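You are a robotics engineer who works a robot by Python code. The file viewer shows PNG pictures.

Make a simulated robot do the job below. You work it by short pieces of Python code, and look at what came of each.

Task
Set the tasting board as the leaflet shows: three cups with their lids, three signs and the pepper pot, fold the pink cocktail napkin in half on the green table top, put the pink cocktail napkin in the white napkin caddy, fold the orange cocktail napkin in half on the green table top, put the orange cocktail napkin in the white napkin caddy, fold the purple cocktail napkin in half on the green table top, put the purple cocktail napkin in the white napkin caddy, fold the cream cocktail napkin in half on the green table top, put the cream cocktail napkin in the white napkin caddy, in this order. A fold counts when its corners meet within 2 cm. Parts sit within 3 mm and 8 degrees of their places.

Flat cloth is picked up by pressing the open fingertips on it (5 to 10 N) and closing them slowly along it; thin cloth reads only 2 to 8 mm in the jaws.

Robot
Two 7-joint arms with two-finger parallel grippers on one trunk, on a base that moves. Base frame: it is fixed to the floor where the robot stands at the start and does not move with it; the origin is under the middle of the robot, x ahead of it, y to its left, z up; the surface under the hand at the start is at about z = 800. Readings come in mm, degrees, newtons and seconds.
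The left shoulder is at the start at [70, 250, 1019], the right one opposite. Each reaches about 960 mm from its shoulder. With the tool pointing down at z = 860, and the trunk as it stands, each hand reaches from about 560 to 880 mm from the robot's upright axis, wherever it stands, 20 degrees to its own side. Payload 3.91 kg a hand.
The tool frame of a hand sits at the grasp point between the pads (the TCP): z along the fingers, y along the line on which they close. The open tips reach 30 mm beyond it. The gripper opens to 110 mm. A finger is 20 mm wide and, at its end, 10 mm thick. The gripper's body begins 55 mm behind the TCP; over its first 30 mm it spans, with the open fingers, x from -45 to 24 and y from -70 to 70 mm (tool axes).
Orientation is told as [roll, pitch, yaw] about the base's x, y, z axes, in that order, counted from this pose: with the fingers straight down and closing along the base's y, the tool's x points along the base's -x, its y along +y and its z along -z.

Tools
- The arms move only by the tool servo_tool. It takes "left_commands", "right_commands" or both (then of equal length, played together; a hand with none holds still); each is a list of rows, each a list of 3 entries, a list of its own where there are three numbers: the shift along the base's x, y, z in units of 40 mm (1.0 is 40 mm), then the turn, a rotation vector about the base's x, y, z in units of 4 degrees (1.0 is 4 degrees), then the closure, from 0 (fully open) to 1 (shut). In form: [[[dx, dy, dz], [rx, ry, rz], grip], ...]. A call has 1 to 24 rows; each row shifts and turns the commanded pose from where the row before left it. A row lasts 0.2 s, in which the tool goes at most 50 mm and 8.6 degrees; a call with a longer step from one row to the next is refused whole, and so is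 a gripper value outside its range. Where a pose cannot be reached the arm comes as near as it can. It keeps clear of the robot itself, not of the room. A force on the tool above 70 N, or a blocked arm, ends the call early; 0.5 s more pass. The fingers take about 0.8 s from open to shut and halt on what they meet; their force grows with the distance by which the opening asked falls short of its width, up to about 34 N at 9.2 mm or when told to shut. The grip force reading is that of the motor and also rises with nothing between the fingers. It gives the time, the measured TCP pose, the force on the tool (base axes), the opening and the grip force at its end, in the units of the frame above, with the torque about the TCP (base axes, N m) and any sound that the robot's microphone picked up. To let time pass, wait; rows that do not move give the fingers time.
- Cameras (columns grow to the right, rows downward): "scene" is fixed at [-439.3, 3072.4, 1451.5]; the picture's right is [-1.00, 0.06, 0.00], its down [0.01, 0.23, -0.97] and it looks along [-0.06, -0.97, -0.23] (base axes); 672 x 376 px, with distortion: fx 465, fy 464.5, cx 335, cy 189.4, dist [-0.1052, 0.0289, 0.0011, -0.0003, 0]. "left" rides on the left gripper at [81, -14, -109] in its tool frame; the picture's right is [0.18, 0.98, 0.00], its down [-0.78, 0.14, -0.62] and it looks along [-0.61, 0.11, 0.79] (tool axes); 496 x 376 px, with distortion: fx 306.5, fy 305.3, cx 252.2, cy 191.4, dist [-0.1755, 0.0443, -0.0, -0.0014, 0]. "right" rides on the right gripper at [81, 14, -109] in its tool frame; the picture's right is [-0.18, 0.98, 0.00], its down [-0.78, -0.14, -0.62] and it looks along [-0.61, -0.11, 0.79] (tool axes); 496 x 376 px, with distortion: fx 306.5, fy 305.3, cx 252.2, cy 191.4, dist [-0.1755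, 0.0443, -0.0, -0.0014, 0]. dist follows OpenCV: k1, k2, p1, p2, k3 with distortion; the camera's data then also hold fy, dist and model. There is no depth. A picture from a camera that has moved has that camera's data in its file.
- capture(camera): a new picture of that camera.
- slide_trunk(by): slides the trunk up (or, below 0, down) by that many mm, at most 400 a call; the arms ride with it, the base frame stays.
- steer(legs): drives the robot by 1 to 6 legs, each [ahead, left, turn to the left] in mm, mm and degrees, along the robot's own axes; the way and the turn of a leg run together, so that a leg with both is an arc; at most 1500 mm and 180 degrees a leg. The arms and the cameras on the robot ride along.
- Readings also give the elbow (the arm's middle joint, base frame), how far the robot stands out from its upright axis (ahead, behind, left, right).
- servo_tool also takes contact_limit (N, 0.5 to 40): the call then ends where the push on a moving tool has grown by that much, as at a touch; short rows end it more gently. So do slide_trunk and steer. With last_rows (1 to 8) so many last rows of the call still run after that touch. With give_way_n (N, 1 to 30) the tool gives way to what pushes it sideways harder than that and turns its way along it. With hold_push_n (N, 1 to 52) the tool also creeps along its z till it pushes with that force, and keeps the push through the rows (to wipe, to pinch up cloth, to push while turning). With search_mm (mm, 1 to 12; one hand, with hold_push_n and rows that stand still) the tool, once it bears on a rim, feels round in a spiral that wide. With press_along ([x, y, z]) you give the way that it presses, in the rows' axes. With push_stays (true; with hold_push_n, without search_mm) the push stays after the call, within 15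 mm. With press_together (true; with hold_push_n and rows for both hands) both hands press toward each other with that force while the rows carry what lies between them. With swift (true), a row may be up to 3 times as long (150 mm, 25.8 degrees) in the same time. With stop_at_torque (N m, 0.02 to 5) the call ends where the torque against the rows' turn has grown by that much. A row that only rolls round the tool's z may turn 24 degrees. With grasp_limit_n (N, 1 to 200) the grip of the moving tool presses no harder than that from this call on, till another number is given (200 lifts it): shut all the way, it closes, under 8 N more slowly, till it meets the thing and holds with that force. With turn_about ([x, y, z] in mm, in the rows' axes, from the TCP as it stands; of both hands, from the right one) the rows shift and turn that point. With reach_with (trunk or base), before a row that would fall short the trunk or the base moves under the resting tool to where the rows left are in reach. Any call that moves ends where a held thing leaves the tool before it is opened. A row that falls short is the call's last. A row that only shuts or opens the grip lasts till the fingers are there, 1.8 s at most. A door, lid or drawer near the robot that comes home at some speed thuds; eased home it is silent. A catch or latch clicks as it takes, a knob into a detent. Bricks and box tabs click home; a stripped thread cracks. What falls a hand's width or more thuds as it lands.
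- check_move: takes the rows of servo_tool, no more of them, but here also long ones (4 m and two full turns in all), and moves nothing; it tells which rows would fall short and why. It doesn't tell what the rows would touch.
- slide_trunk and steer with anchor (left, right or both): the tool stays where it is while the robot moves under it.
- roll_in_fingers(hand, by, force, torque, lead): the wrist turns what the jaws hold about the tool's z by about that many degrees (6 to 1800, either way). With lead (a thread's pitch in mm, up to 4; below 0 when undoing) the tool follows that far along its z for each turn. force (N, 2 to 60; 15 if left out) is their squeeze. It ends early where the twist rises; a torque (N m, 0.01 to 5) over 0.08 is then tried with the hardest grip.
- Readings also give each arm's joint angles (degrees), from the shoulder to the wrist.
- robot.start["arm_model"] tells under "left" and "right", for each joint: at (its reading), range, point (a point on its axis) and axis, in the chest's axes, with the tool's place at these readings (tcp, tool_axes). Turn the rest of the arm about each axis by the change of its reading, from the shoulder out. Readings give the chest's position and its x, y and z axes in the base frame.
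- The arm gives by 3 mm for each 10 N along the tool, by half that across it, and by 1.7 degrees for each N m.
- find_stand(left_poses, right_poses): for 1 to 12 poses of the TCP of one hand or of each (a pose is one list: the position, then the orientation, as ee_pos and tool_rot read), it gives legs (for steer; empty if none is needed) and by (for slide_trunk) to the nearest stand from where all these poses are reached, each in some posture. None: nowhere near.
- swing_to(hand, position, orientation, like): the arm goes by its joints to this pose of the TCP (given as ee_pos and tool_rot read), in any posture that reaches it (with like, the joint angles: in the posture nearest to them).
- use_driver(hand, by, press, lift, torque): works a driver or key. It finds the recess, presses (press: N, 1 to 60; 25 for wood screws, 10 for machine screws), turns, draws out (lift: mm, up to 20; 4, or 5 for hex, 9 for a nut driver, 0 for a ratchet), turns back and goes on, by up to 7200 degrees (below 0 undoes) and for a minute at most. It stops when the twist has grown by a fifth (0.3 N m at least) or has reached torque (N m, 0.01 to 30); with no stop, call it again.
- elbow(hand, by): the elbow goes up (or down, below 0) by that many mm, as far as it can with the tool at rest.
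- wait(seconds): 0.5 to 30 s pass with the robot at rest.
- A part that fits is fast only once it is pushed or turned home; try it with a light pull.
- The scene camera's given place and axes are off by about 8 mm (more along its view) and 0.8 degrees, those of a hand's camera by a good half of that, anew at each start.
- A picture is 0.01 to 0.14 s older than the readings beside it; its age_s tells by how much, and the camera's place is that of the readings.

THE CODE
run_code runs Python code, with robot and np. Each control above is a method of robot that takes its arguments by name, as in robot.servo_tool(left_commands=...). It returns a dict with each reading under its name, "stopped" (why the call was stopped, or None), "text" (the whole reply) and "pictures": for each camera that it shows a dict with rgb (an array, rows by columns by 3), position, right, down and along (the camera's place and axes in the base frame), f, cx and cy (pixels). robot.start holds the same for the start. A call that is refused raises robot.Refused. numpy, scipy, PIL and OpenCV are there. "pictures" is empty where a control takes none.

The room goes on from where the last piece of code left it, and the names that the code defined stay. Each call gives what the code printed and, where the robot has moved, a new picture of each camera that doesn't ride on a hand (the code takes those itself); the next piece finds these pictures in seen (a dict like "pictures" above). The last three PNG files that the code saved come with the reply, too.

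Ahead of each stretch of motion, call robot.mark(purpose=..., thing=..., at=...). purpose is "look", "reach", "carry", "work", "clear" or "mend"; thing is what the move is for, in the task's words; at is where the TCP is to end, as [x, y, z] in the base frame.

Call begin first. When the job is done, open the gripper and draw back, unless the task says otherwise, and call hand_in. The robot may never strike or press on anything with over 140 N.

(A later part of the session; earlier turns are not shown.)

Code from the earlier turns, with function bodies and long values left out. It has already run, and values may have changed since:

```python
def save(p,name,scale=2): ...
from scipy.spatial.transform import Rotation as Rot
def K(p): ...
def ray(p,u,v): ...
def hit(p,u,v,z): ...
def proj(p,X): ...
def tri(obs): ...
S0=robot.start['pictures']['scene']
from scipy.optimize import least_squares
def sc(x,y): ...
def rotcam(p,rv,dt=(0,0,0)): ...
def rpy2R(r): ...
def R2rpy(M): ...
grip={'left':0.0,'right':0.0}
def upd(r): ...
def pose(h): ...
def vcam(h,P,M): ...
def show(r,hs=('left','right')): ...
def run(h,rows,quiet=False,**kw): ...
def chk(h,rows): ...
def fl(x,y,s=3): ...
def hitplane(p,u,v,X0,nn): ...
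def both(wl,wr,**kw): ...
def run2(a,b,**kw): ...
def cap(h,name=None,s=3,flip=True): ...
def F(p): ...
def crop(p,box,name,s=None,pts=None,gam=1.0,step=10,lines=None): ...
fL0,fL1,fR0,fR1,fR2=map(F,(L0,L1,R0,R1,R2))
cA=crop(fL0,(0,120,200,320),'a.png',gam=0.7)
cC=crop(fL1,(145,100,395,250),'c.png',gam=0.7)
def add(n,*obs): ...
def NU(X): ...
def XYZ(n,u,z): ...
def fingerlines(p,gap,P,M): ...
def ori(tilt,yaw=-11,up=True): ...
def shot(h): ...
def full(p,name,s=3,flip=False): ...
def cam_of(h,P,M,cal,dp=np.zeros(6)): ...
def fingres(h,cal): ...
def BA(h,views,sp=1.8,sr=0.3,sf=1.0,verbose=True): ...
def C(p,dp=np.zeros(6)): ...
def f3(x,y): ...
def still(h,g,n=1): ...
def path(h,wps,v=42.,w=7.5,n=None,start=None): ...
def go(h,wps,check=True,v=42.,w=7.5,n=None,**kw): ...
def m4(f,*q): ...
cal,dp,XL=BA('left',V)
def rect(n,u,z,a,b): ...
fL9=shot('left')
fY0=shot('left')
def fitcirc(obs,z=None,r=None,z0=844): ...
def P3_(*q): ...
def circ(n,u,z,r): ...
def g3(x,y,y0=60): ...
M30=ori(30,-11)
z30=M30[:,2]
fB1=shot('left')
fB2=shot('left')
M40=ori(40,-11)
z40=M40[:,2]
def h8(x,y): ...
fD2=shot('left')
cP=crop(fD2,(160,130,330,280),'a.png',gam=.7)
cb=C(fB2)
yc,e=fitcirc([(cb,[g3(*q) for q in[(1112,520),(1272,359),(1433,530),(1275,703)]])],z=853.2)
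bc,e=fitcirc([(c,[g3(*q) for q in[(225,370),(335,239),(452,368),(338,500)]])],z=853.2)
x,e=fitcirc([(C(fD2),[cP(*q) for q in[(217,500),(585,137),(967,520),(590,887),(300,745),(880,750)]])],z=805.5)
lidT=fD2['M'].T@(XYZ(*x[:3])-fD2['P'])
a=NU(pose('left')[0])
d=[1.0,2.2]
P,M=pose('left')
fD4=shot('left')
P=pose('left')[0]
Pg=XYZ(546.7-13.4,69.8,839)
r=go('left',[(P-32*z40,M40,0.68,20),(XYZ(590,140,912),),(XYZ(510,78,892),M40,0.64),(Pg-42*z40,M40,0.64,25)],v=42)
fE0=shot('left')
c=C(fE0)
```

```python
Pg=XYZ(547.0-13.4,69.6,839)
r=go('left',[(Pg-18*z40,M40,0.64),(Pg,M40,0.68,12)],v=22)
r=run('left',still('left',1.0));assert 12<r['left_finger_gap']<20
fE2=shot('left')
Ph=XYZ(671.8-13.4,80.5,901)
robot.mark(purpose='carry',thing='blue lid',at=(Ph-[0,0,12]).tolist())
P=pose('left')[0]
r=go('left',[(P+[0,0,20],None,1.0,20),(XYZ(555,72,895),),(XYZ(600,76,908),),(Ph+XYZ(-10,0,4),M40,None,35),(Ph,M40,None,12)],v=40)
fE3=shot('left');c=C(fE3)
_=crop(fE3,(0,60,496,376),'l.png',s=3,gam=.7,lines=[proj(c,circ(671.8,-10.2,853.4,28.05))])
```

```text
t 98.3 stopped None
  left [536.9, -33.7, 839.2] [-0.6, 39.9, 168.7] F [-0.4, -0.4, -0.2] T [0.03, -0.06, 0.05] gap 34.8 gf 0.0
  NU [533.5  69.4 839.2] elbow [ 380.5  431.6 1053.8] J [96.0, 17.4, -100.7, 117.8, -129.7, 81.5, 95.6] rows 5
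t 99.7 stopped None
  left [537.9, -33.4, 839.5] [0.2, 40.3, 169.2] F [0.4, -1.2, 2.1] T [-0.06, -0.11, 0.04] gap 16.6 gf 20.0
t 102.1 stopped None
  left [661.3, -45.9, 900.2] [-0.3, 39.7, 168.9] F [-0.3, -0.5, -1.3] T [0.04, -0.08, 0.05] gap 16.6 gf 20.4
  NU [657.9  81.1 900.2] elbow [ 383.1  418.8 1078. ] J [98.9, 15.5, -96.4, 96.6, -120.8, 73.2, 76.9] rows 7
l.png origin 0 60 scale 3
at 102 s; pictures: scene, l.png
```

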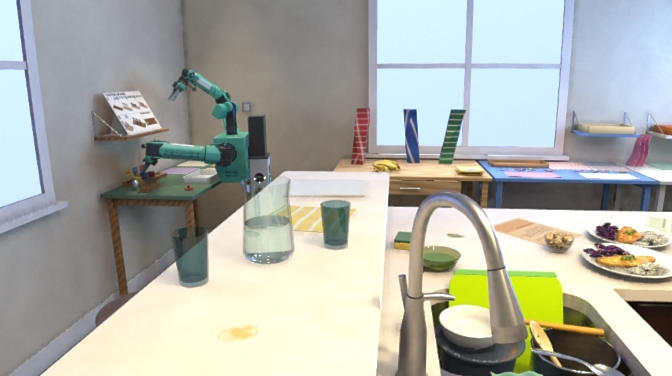

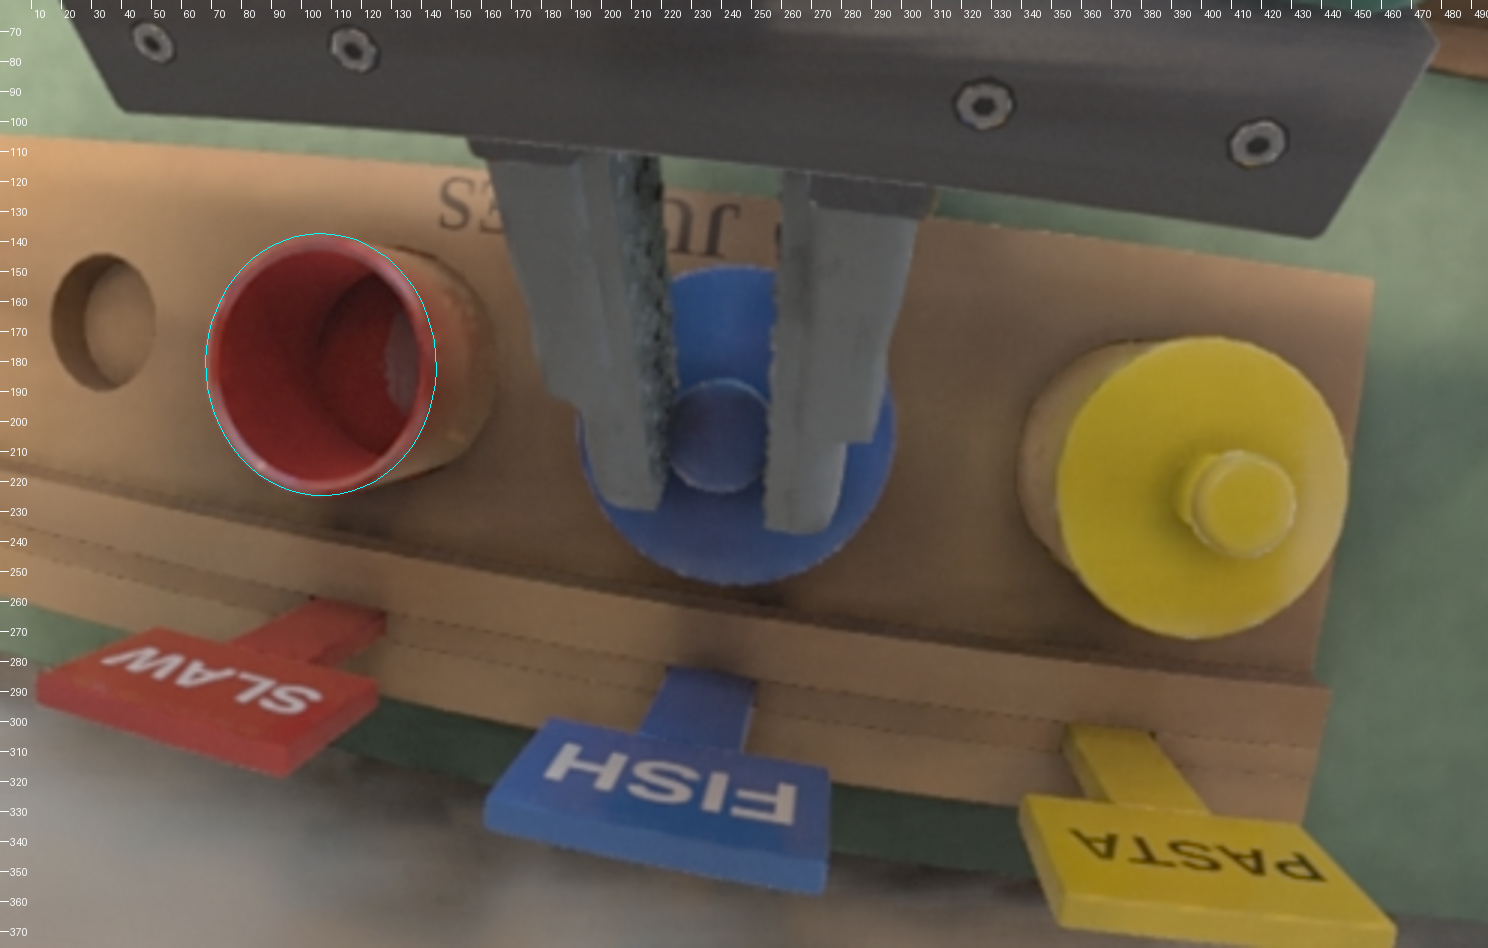

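```python
yl,e=fitcirc([(c,[g3(*q) for q in[(1057,485),(1203,336),(1349,490),(1195,638)]])],z=856.3);print('ylid',yl,e)
print('yknob',fitcirc([(c,[g3(*q) for q in[(1192,502),(1243,450),(1295,505),(1243,557)]])],z=874.5))
P,M=pose('left');a=NU(P)
x,e=fitcirc([(c,[g3(*q) for q in[(577,425),(733,264),(896,430),(736,585)]])],z=a[2]-33.6);print('lid',x,e)
d=np.array([(yl[0]+671.8)/2+0.3,(yl[1]-10.2)/2+0.2])-x[:2];print(d);assert np.abs(d).max()<3
r=go('left',[(XYZ(a[0]+d[0],a[1]+d[1],897),None,None,3),(XYZ(a[0]+d[0],a[1]+d[1],882),None,None,3)],contact_limit=6)
fE4=shot('left');_=crop(fE4,(0,60,496,376),'l.png',s=2,gam=.7)
```

```text
ylid [670.9 171.3 856.3  29.1] 0.0841405057676603
yknob (array([670.9, 170.6, 874.5,   9.3]), np.float64(0.0017721258972152377))
lid [670.4  81.3 866.6  29.1] 0.10896695134040257
[ 1.3 -0.5]
t 104.0 stopped stopped in row 7 (left hand): the force on the tool changed by as much as was asked; the commanded pose now lies on the row's line, as far along as the tool got
  left [662.6, -46.2, 889.9] [-0.2, 39.7, 168.9] F [-0.2, -0.4, 0.2] T [-0.02, -0.1, 0.04] gap 16.6 gf 20.3
  NU [659.2  81.1 889.9] elbow [ 385.3  418.1 1071.2] J [97.9, 15.4, -96.8, 96.5, -121.9, 72.7, 77.3] rows 8
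l.png origin 0 60 scale 2
at 104 s; pictures: scene, l.png
```

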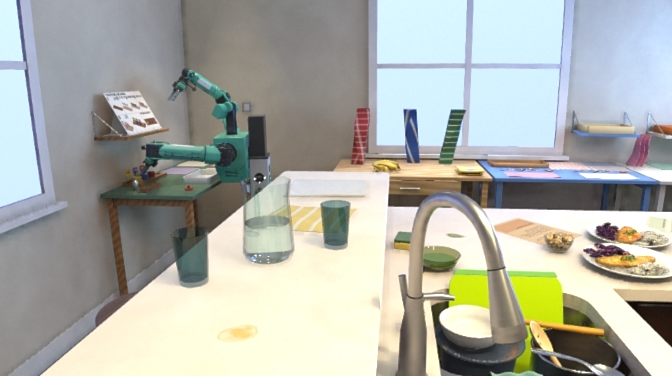

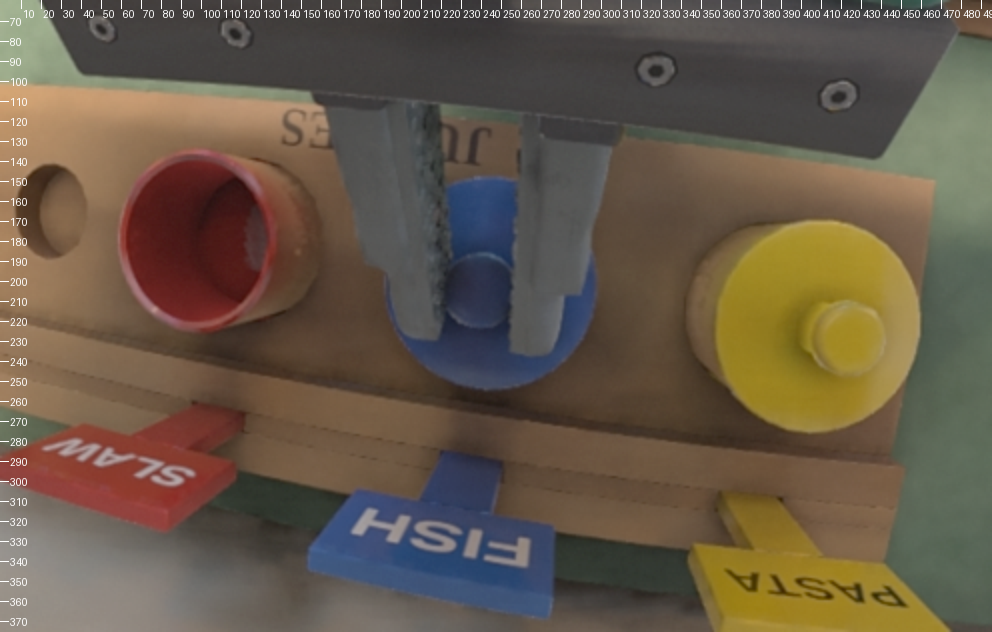

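```python
def s11(x,y): return (85+(x+.5)/11-.5,115+(y+.5)/11-.5)
kn=[(XYZ(409,238,842),s11(926,730)),(XYZ(526.7,-147,805),s11(1033,665)),(XYZ(546.7,69.8,822),s11(848,703)),(XYZ(708.5,345,842),s11(357,768)),(XYZ(605,301,864),s11(556,716)),(XYZ(579,377,1137),s11(468,252)),(XYZ(579,-154,1137),s11(921,156)),(XYZ(780,413,798),s11(170,880))]
f=lambda x: np.concatenate([proj(rotcam(S0,x[:3],x[3:]),X)[0]-uv for X,uv in kn]+[x[:3]*30,x[3:]/16])
rr=least_squares(f,np.zeros(6));print(np.degrees(rr.x[:3]),rr.x[3:],rr.fun)
S2=rotcam(S0,rr.x[:3],rr.x[3:])
print('red lid',NU(hit(S2,*s11(1140,812),805)),NU(hit(S2,*s11(1139,779),824)))
print('table near-left',NU(hit(S2,*s11(1190,905),798)))
print('caddy',NU(hit(S2,*s11(1085,683),845)),NU(hit(S2,*s11(1100,748),798)))
print('table corner from B1',NU(hit(C(fB1),*g3(1030,912),798)))
_=crop(fY0,(0,0,496,376),'a.png',s=1,pts=proj(C(fY0),[XYZ(275,250,805)]))
print(proj(C(fY0),[XYZ(275,250,805)]),proj(C(fL1),[XYZ(275,250,805)]))
```

```text
[-0.  -0.9 -0.2] [ 2.8 -4.4 -3.2] [-0.4  0.4  0.2 -0.3 -0.2  0.2 -0.4  0.1 -0.3  0.1  0.1  0.7  0.  -0.1  1.  -0.9 -0.  -0.5 -0.1  0.2 -0.3 -0.2]
red lid [262.  270.2 805. ] [261.4 269.1 824. ]
table near-left [152.1 449.7 798. ]
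caddy [368.  108.1 845. ] [377.2  77.1 798. ]
table corner from B1 [786.6 412.6 798. ]
a.png origin 0 0 scale 1
[[158.8  80.4]] [[235.4 435.1]]
at 104 s; pictures: a.png
```

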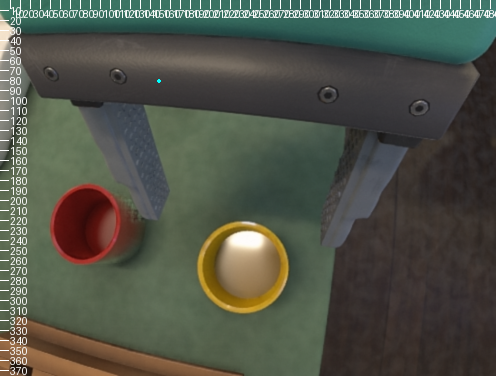

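```python
def longrows(h,wps):
    P,M=pose(h);rows=[]
    for p,m,g in wps:
        rows.append([((p-P)/40).tolist(),(np.degrees(Rot.from_matrix(m@M.T).as_rotvec())/4).tolist(),g]);P,M=p,m
    return rows
def lidgrasp(n,u,tilt,psi,z0=809.5):
    M=ori(tilt,psi);hd=np.array([np.cos(np.radians(psi)),np.sin(np.radians(psi)),0])
    corner=XYZ(n,u,z0)-(2.0*tilt/40+ (40-tilt)*0.12)*hd
    return corner-M@np.array([-10,0,30.]),M
P,M=pose('left')
for tilt,psi in[(40,-120),(40,-135),(32,-125),(32,-140),(25,-140),(25,-120)]:
    Pg,Mg=lidgrasp(262,255,tilt,psi)
    wps=[(P-32*z40,M40,0.68),(XYZ(450,200,925),ori((40+tilt)/2,(psi-11)*0.4),0.6),(Pg-70*Mg[:,2],Mg,0.5),(Pg,Mg,0.5)]
    print(tilt,psi,NU(Pg),robot.check_move(left_commands=longrows('left',wps))['text'])
```

```text
40 -120 [266.4 267.9 838.9] every row is in reach
40 -135 [269.6 266.3 838.9] every row is in reach
32 -125 [266.1 264.1 840.2] every row is in reach
32 -140 [268.3 262.8 840.2] every row is in reach
25 -140 [266.2 260.2 840.9] every row is in reach
25 -120 [264.2 261.3 840.9] every row is in reach
at 104 s; pictures: scene
```

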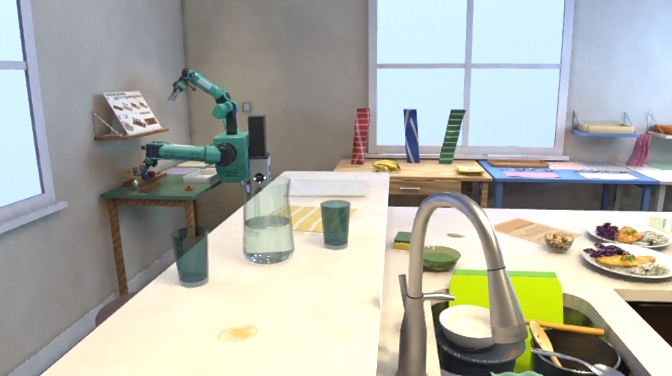

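```python
Pg,Mg=lidgrasp(262,255,40,-120)
wps=[(P-32*z40,M40,0.68,20),(XYZ(570,120,925),ori(40,-25),0.66),(XYZ(430,260,925),ori(40,-75),0.6),(Pg-72*Mg[:,2],Mg,0.58)]
g0=grip['left'];grip['left']=0.68;rows=path('left',wps);print(len(rows));t=chk('left',rows)['text'];grip['left']=g0
if 'every row' in t:
    robot.mark(purpose='clear',thing='blue lid',at=(P-32*z40).tolist())
    r=run('left',still('left',0.68),quiet=True)
    robot.mark(purpose='reach',thing='red lid',at=Pg.tolist())
    r=go('left',wps)
    fF0=shot('left');c=C(fF0)
    _=crop(fF0,(0,60,496,376),'l.png',s=3,gam=.7)
```

```text
18
every row is in reach
t 109.3 stopped None
  left [336.5, 252.1, 893.4] [0.1, 40.4, 59.9] F [0.1, -0.2, -0.1] T [0.01, 0.02, 0.01] gap 46.6 gf 0.1
  NU [282.2 311.7 893.4] elbow [  32.8  659.4 1021.9] J [91.3, 80.2, -87.6, 133.1, -49.6, 77.5, -70.7] rows 18
l.png origin 0 60 scale 3
at 109 s; pictures: scene, l.png
```

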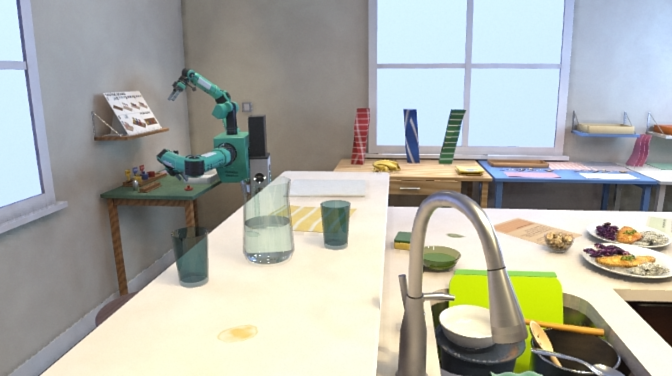

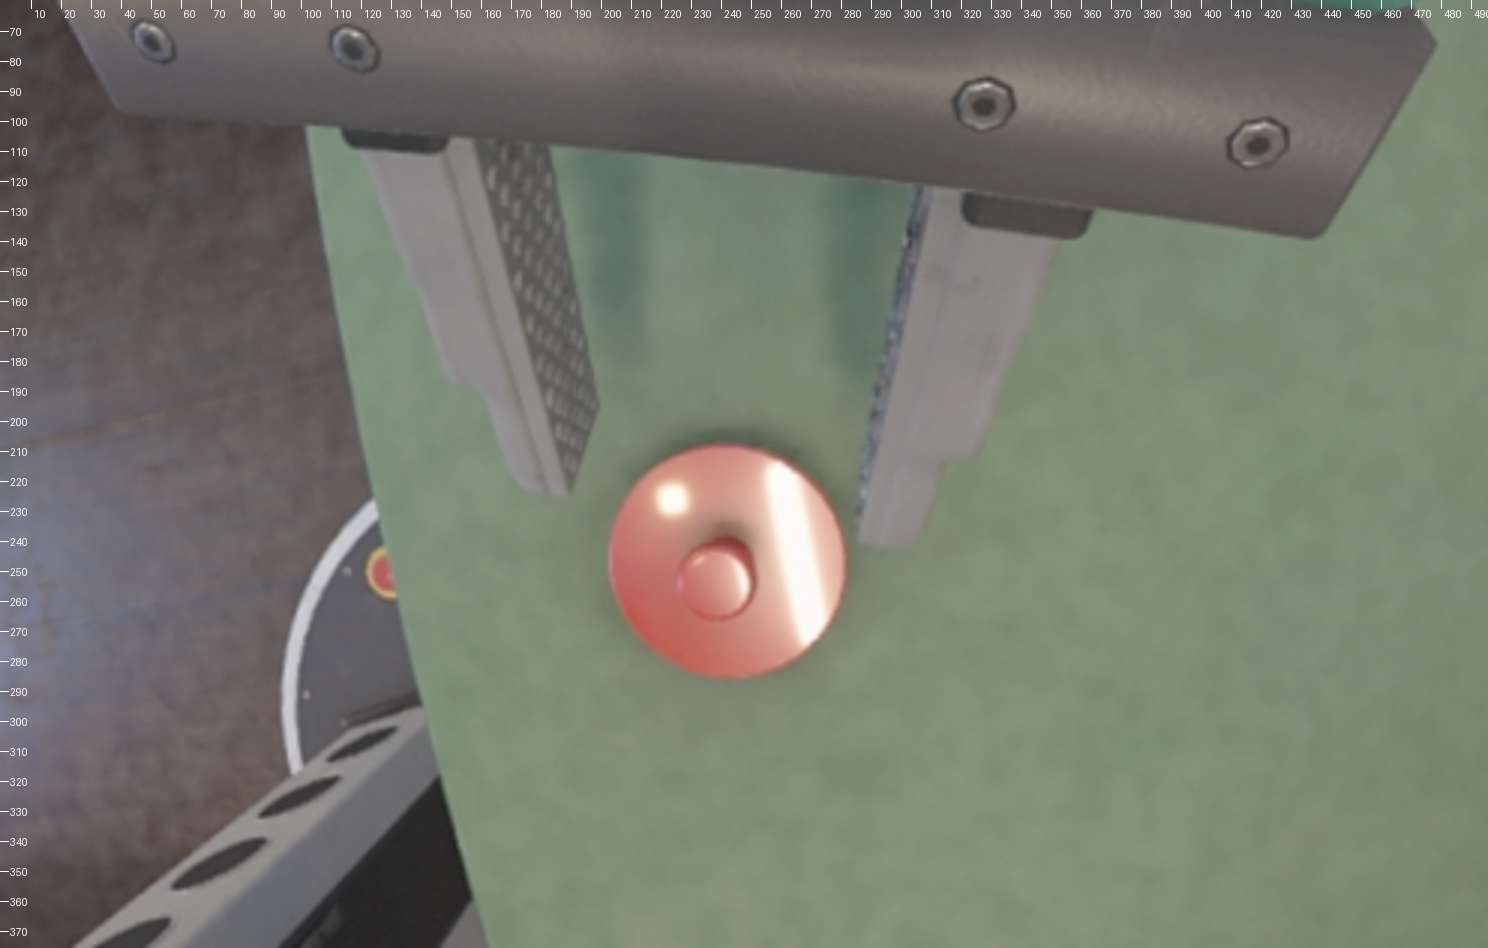

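```python
pts=[g3(*q) for q in[(609,560),(725,441),(848,565),(731,680)]]
x,e=fitcirc([(c,pts)],r=29.15,z0=806);print(x,e)
x,e=fitcirc([(c,pts)],z=(x[2]+805.5)/2);print(x,e)
print('table near edge',[NU(hit(c,*g3(*q),798)) for q in[(306,130),(490,945)]])
Pg,Mg=lidgrasp(x[0],x[1],40,-120,z0=x[2]+4.2);print(NU(Pg))
r=go('left',[(Pg-20*Mg[:,2],Mg,0.64),(Pg,Mg,0.68,12)],v=25)
fF1=shot('left');_=crop(fF1,(100,100,400,300),'a.png',gam=.7)
```

```text
[263.  264.1 808.5  29.1] 0.27830718034305235
[262.8 263.7 807.   29.4] 0.2777053236290179
table near edge [array([170.5, 397.1, 798. ]), array([170.9, 161.4, 798. ])]
[267.2 276.6 840.6]
t 110.9 stopped None
  left [314.8, 220.1, 841.0] [-0.5, 39.7, 59.5] F [-0.5, -0.2, -0.3] T [0.0, -0.04, 0.04] gap 34.8 gf 0.1
  NU [267.  276.1 841. ] elbow [  49.3  658.5 1010. ] J [85.1, 77.8, -91.0, 138.2, -58.9, 68.4, -68.0] rows 5
a.png origin 100 100 scale 4
at 111 s; pictures: scene, a.png
```

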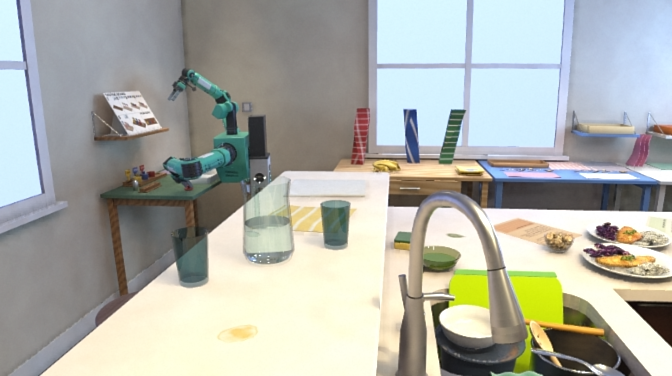

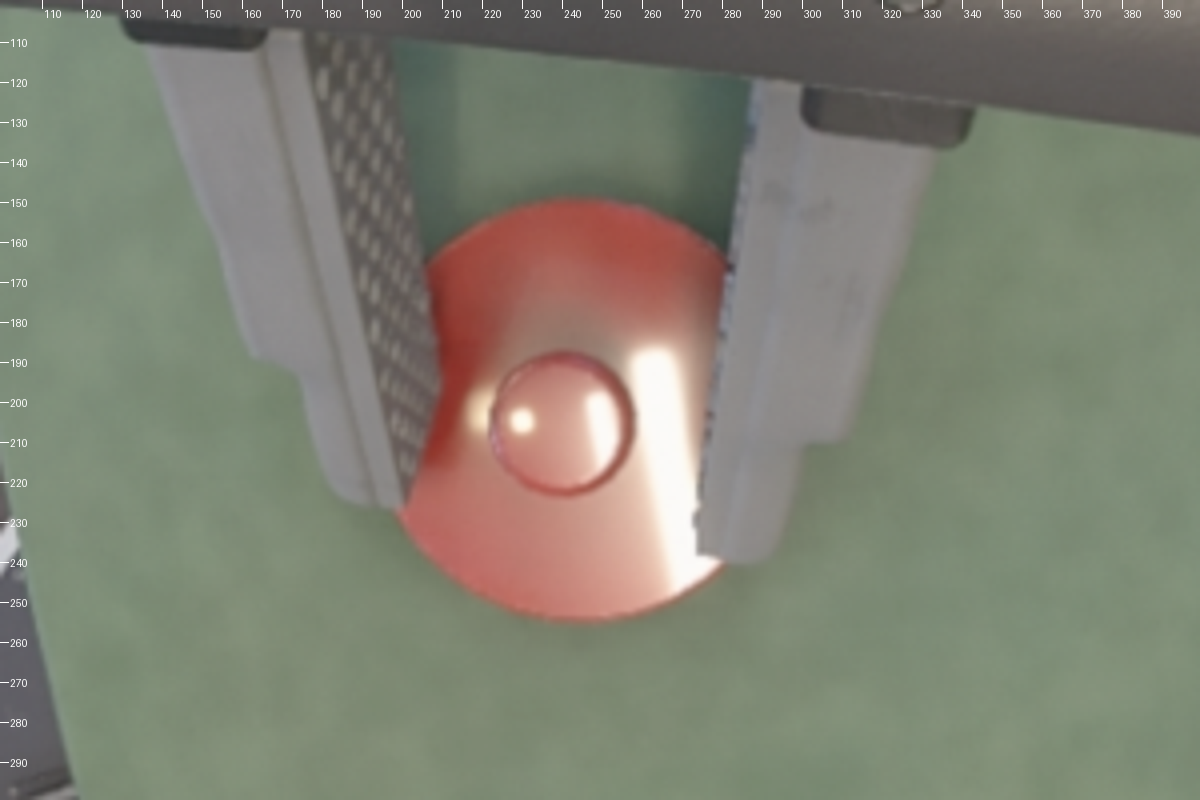

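```python
r=run('left',still('left',1.0));assert 12<r['left_finger_gap']<20
Ph=XYZ(671.8-13.0,-10.2,902.5)
robot.mark(purpose='carry',thing='red lid',at=(Ph-[0,0,12]).tolist())
P=pose('left')[0]
r=go('left',[(P+[0,0,20],None,1.0,20),(XYZ(300,285,900),ori(40,-110)),(XYZ(430,230,915),ori(40,-72)),(XYZ(590,30,914),ori(40,-20)),(Ph+XYZ(-10,2,4),M40,None,35),(Ph,M40,None,12)],v=42)
fF3=shot('left');c=C(fF3)
_=crop(fF3,(0,60,496,376),'l.png',s=3,gam=.7,lines=[proj(c,circ(671.0,-100.9,818.5,19.2))])
```

```text
t 112.6 stopped None
  left [314.1, 220.4, 841.0] [0.0, 39.5, 59.8] F [-0.6, -0.5, -0.4] T [0.04, -0.06, 0.03] gap 16.6 gf 19.8
t 117.6 stopped None
  left [645.2, -135.0, 903.4] [-0.2, 40.2, 169.1] F [-0.3, -0.4, -0.8] T [0.03, -0.04, 0.05] gap 16.6 gf 20.5
  NU [659.1  -9.4 903.4] elbow [ 409.1  338.3 1078.9] J [98.9, 3.4, -95.7, 88.7, -120.9, 75.9, 80.5] rows 19
l.png origin 0 60 scale 3
at 118 s; pictures: scene, l.png
```

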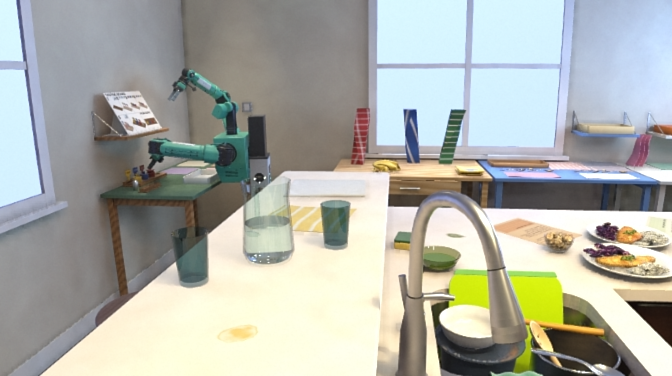

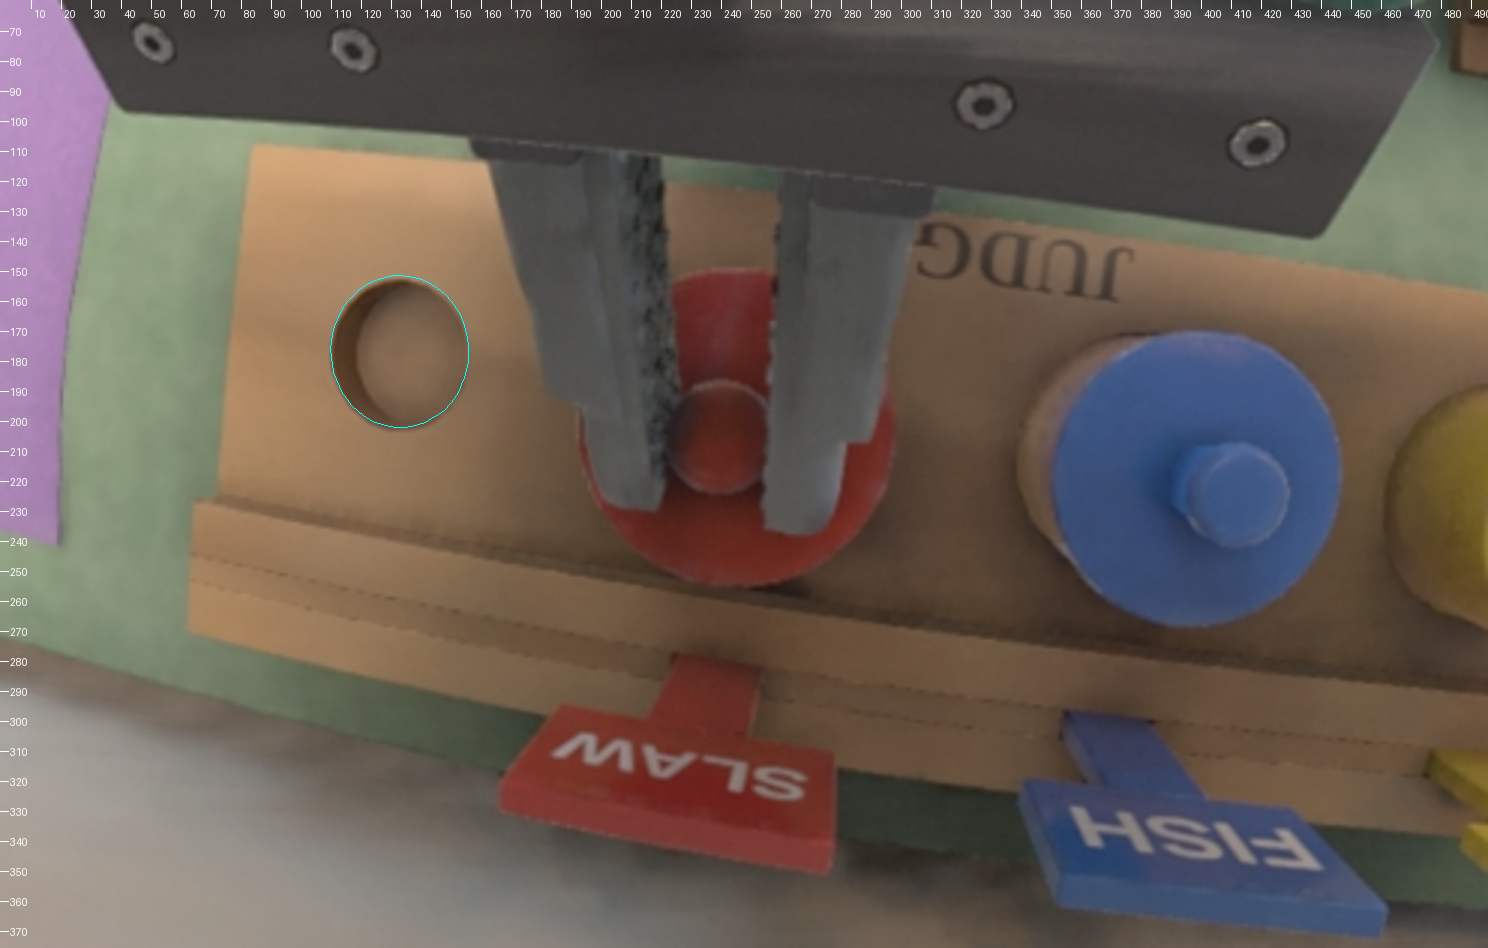

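```python
bl,e=fitcirc([(c,[g3(*q) for q in[(1053,478),(1197,330),(1342,480),(1192,628)]])],z=856.3);print('blid',bl,e)
h4,e=fitcirc([(c,[g3(*q) for q in[(331,352),(400,277),(470,355),(400,431)]])],z=818.5);print('h4',h4,e)
P,M=pose('left');a=NU(P)
x,e=fitcirc([(c,[g3(*q) for q in[(578,425),(735,268),(896,430),(736,587)]])],r=29.15,z0=868);print('lid',x,e)
d=np.array([(bl[0]+h4[0])/2+0.3,(bl[1]+h4[1])/2])-x[:2];print(d);assert np.abs(d).max()<3
r=go('left',[(XYZ(a[0]+d[0],a[1]+d[1],898),None,None,3),(XYZ(a[0]+d[0],a[1]+d[1],883),None,None,3)],contact_limit=6)
fF4=shot('left');_=crop(fF4,(0,60,496,376),'l.png',s=2,gam=.7)
```

```text
blid [671.2  80.7 856.3  29.2] 0.08646019538710803
h4 [ 671.7 -100.5  818.5   19.4] 0.09246729523324504
lid [672.6  -9.2 868.8  29.1] 0.07618917513810786
[-0.8 -0.7]
t 119.8 stopped stopped in row 9 (left hand): the force on the tool changed by as much as was asked; the commanded pose now lies on the row's line, as far along as the tool got
  left [644.7, -135.2, 889.6] [0.1, 40.5, 169.3] F [-0.2, -0.2, 0.2] T [-0.05, -0.09, 0.02] gap 16.6 gf 20.6
  NU [658.7  -9.7 889.6] elbow [ 410.1  338.5 1070.8] J [97.7, 3.5, -96.4, 89.1, -122.6, 75.3, 81.7] rows 9
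l.png origin 0 60 scale 2
at 120 s; pictures: scene, l.png
```

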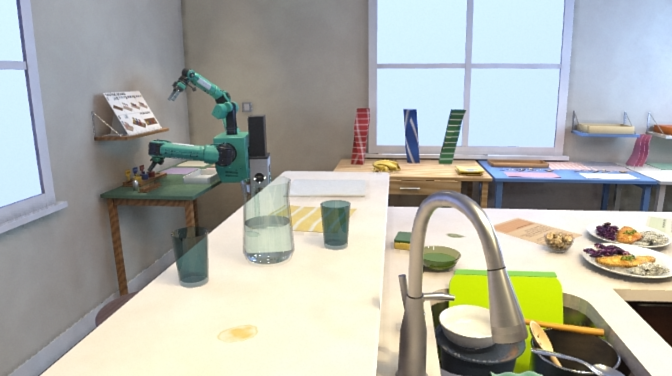

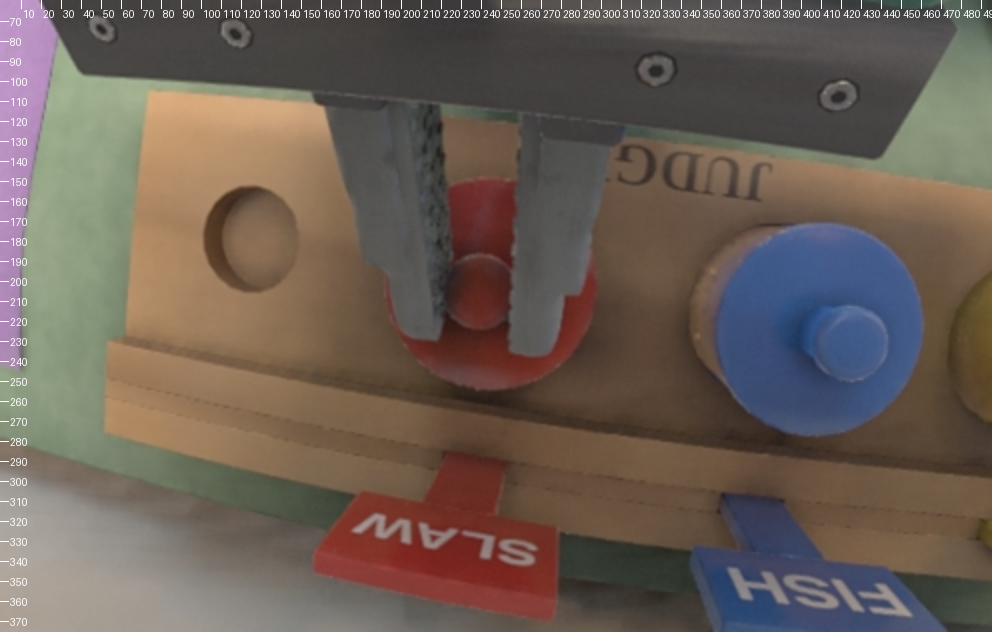

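```python
P=pose('left')[0]
Pg=XYZ(605-12,301,850)
robot.mark(purpose='clear',thing='red lid',at=(P-32*z40).tolist())
r=run('left',still('left',0.68),quiet=True)
robot.mark(purpose='reach',thing='pepper pot',at=Pg.tolist())
r=go('left',[(P-32*z40,M40,0.68,20),(XYZ(598,30,922),ori(38)),(XYZ(560,270,918),M30,0.44),(Pg-60*z30,M30,0.44,28)],v=44)
fP0=shot('left');c=C(fP0)
cP=crop(fP0,(140,160,340,340),'l.png',gam=.7,lines=[proj(c,circ(605,301,798,18.3))])
```

```text
t 123.9 stopped None
  left [609.9, 187.6, 901.8] [0.0, 30.1, 168.8] F [-0.4, -0.2, -0.4] T [0.0, -0.07, 0.02] gap 61.8 gf 0.0
  NU [562.9 300.5 901.8] elbow [ 237.2  593.2 1062.8] J [99.2, 48.6, -93.6, 115.0, -108.6, 73.7, 58.7] rows 12
l.png origin 140 160 scale 6
at 124 s; pictures: scene, l.png
```

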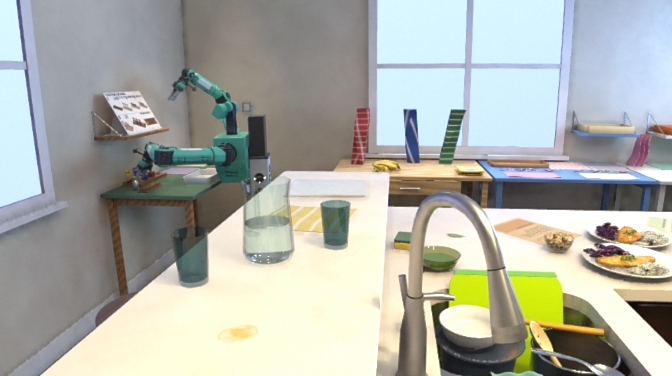

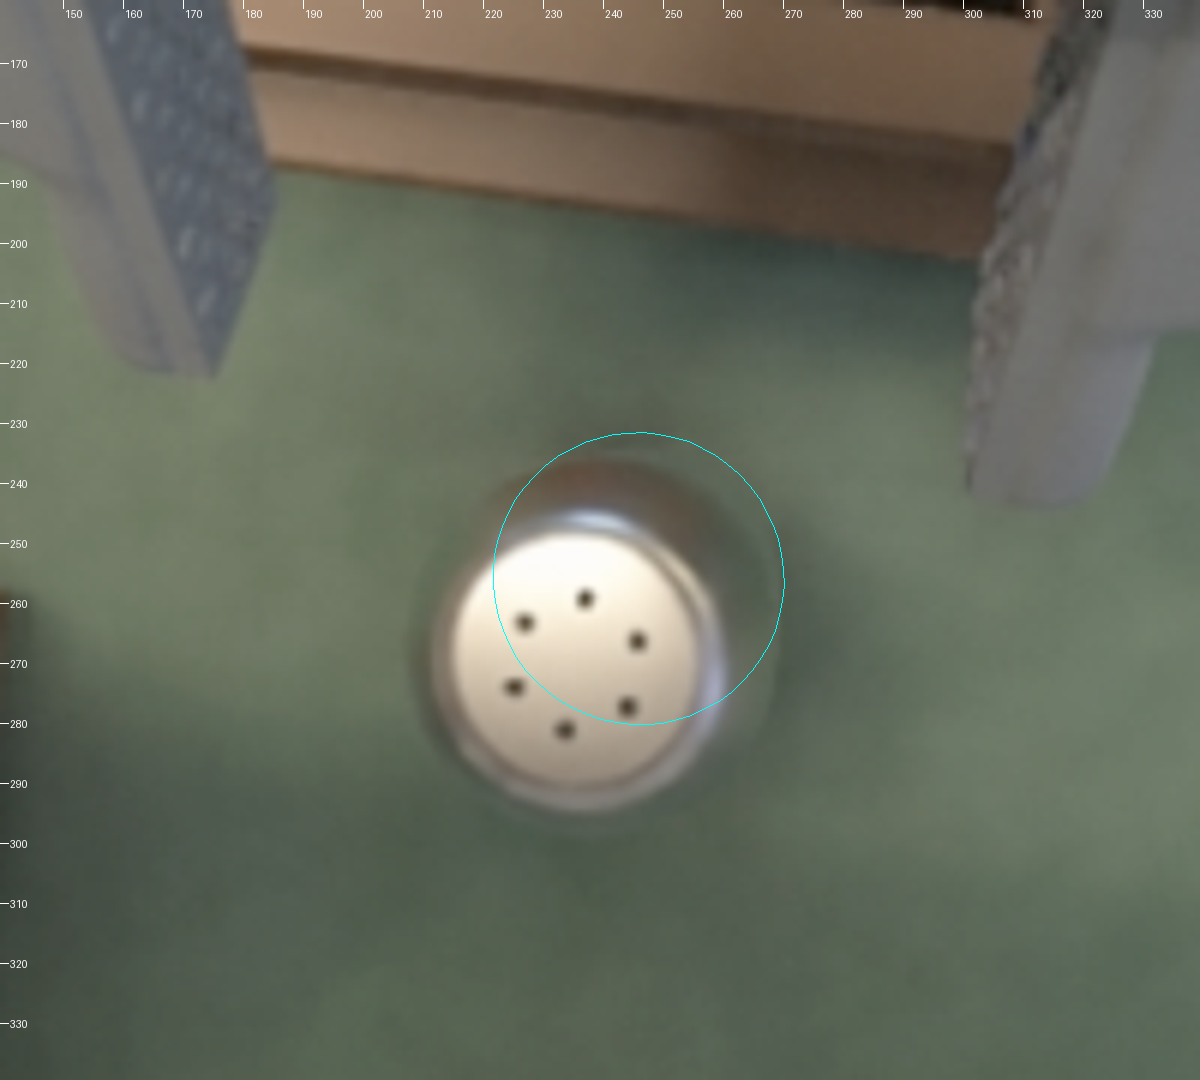

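```python
ctr=m4(cP,(585,598),(638,641),(627,707),(565,730),(514,687),(525,622))
X,e=tri([(c,*ctr),(C(fL1,dp[1]),*cC(345,229)),(C(fL0,dp[0]),*cA(392,230)),(C(fL9),*h8(547,808))]);print(NU(X),e)
pt=NU(hit(c,*ctr,X[2]));print(pt)
Pg=XYZ(pt[0]-12,pt[1],850)
r=go('left',[(Pg-22*z30,M30,0.46),(Pg,M30,0.5,15)],v=24)
r=run('left',still('left',1.0))
fP1=shot('left');cQ=crop(fP1,(140,100,340,280),'l.png',gam=.7)
```

```text
[605.  301.4 864.5] [array([ 1. , -3.4]), array([-0.8,  0.3]), array([ 1.3, -1.4]), array([-0.7, -0.9])]
[606.9 301.1 864.5]
t 125.2 stopped None
  left [641.0, 182.5, 849.8] [-0.5, 29.7, 169.0] F [-0.5, -0.3, -0.3] T [0.03, -0.07, 0.04] gap 55.5 gf 0.0
  NU [594.4 301.5 849.8] elbow [ 257.8  580.9 1043. ] J [95.1, 45.4, -96.7, 109.5, -113.2, 69.3, 58.6] rows 5
t 126.7 stopped None
  left [641.3, 182.4, 849.9] [-0.4, 29.5, 169.1] F [-0.3, -0.6, -0.4] T [0.01, -0.08, 0.04] gap 35.1 gf 19.9
l.png origin 140 100 scale 6
at 127 s; pictures: scene, l.png
```

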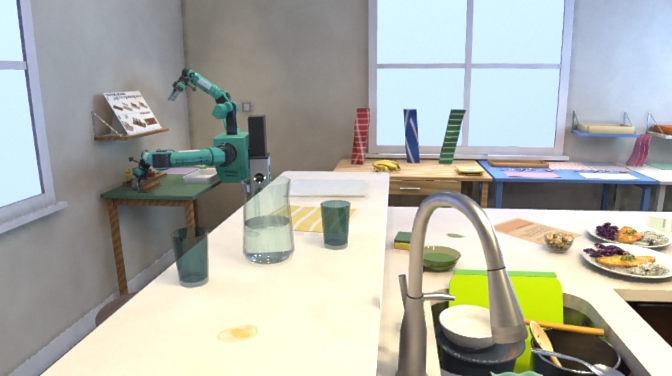

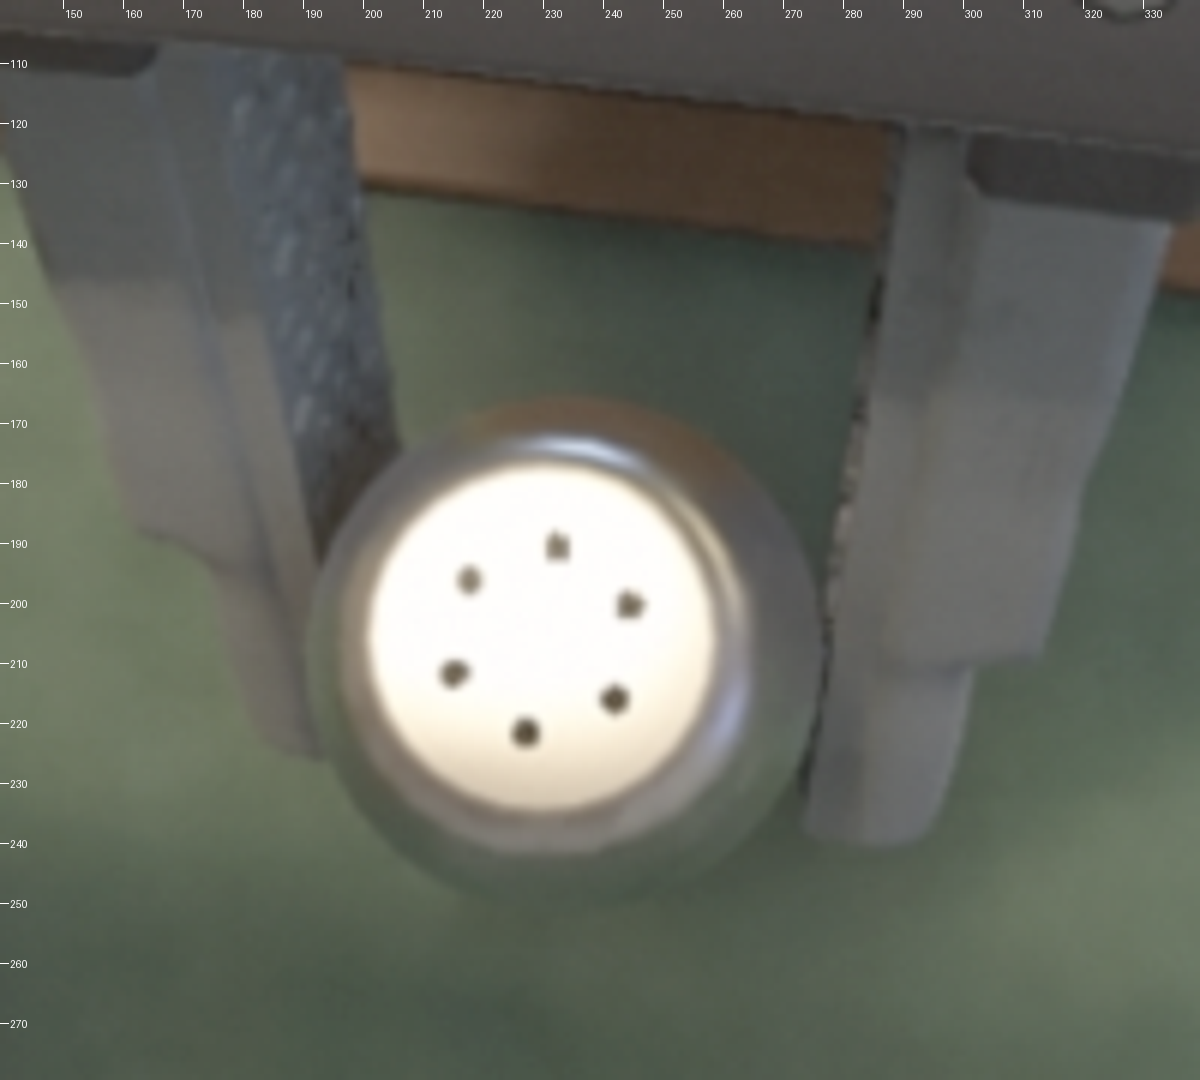

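```python
c=C(fP1);pt=hit(c,*m4(cQ,(557,546),(630,604),(614,699),(525,732),(454,673),(469,580)),864.5);print(NU(pt))
pepT=fP1['M'].T@(pt-[0,0,66]-fP1['P']);off=NU(M30@pepT);print(off)
Ph=XYZ(671.3-off[0],-100.6-off[1],878.5)
robot.mark(purpose='carry',thing='pepper pot',at=(Ph-[0,0,17]).tolist())
P=pose('left')[0]
r=go('left',[(P+[0,0,25],None,1.0,22),(XYZ(575,270,897),),(XYZ(570,-20,900),),(XYZ(600,-85,895),),(Ph+XYZ(-10,1,5),M30,None,30),(Ph,M30,None,12)],v=44)
fP2=shot('left');c=C(fP2)
_=crop(fP2,(0,60,496,376),'l.png',s=3,gam=.7,lines=[proj(c,circ(671.5,-10,856,29.15))])
```

```text
[607.7 301.2 864.5]
[ 13.5  -0.6 -51.3]
t 130.8 stopped None
  left [627.1, -222.4, 878.8] [0.1, 29.9, 168.6] F [-0.3, -0.5, -1.1] T [0.04, -0.04, 0.04] gap 35.1 gf 20.5
  NU [658.  -98.7 878.8] elbow [ 418.7  245.5 1061.9] J [96.5, -9.9, -94.0, 72.3, -111.2, 77.6, 74.4] rows 15
l.png origin 0 60 scale 3
at 131 s; pictures: scene, l.png
```

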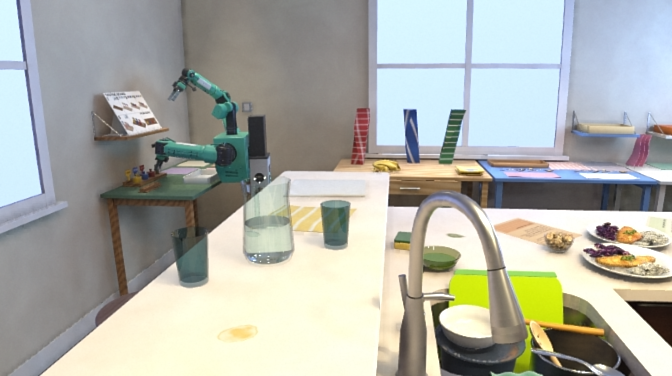

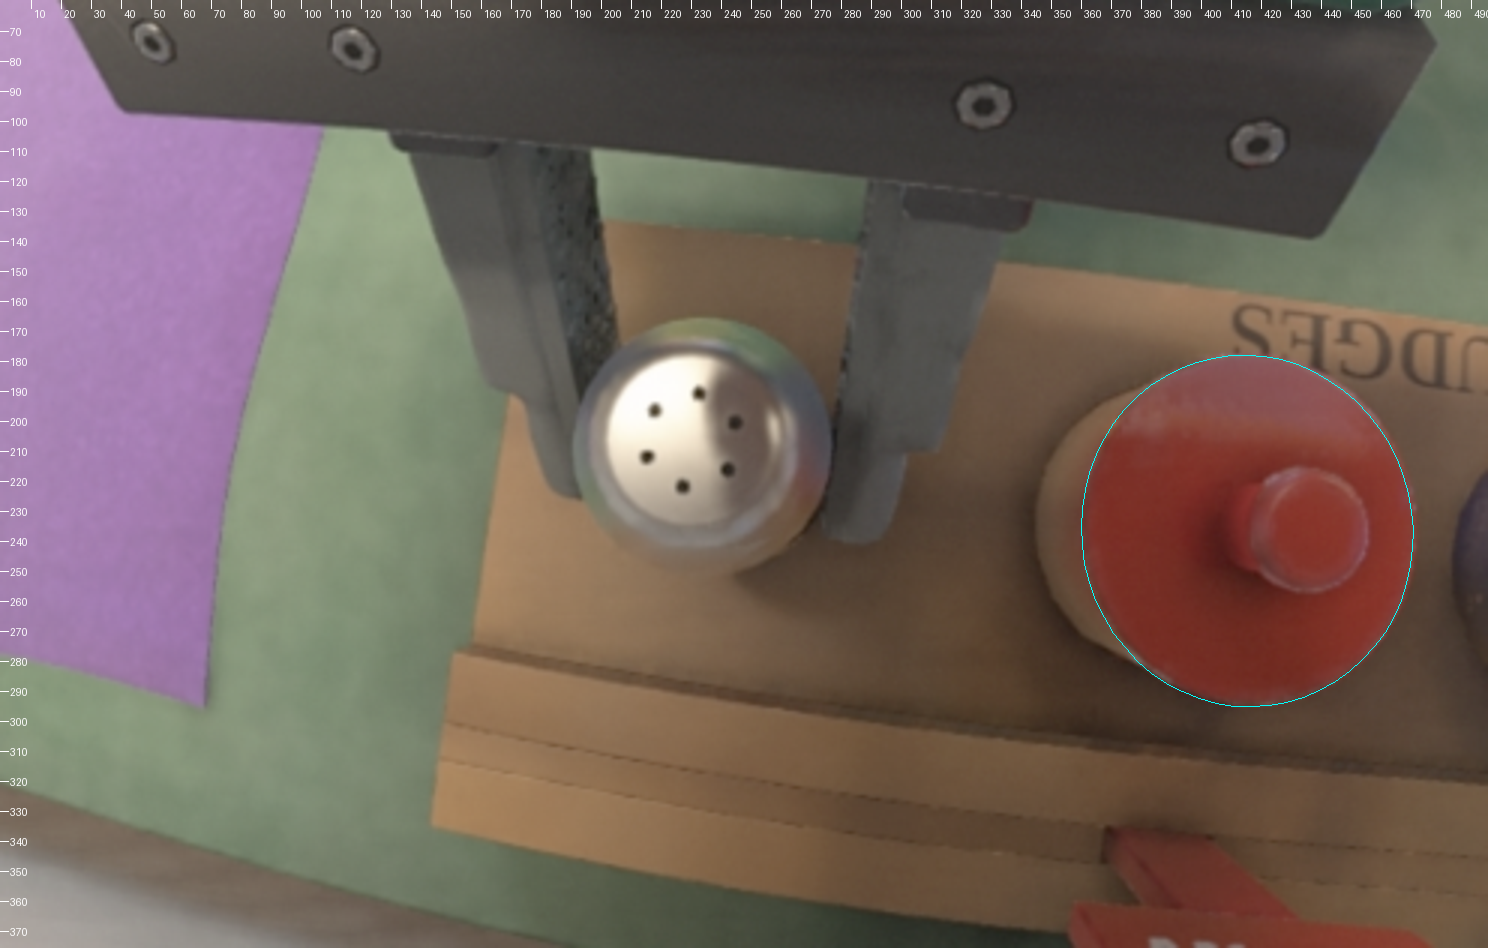

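```python
cf=C(fF3)
print('now',NU(hit(c,*g3(432,825),829)),NU(hit(c,*g3(453,654),829)),'ref',NU(hit(cf,*g3(188,631),829)),NU(hit(cf,*g3(193,501),829)))
dd=(NU(hit(c,*g3(432,825),829))+NU(hit(c,*g3(453,654),829))-NU(hit(cf,*g3(188,631),829))-NU(hit(cf,*g3(193,501),829)))/2
P,M=pose('left');a=NU(P);pb=NU(P+M@pepT);d=np.array([671.7,-100.5])+dd[:2]*0.6-pb[:2];print(pb,dd,d);assert np.abs(d).max()<3
r=go('left',[(XYZ(a[0]+d[0],a[1]+d[1],874),None,None,3),(XYZ(a[0]+d[0],a[1]+d[1],852),None,None,5)],contact_limit=4)
P,M=pose('left');print(NU(P+M@pepT))
fP3=shot('left');_=crop(fP3,(0,60,496,376),'l.png',s=2,gam=.7)
```

```text
now [ 752.2 -149.   829. ] [ 716.9 -149.6  829. ] ref [ 752.4 -149.5  829. ] [ 716.9 -150.1  829. ]
[671.4 -99.4 827.5] [-0.1  0.5  0. ] [ 0.2 -0.8]
t 132.7 stopped stopped in row 7 (left hand): the force on the tool changed by as much as was asked; the commanded pose now lies on the row's line, as far along as the tool got
  left [626.7, -223.6, 861.9] [0.1, 30.0, 168.6] F [0.1, -0.8, 0.4] T [0.02, -0.08, 0.03] gap 35.1 gf 20.5
  NU [657.9 -99.9 861.9] elbow [ 420.   244.6 1052.8] J [95.3, -10.1, -95.1, 72.3, -112.4, 76.6, 75.0] rows 8
[ 671.3 -100.7  810.6]
l.png origin 0 60 scale 2
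at 133 s; pictures: scene, l.png
```

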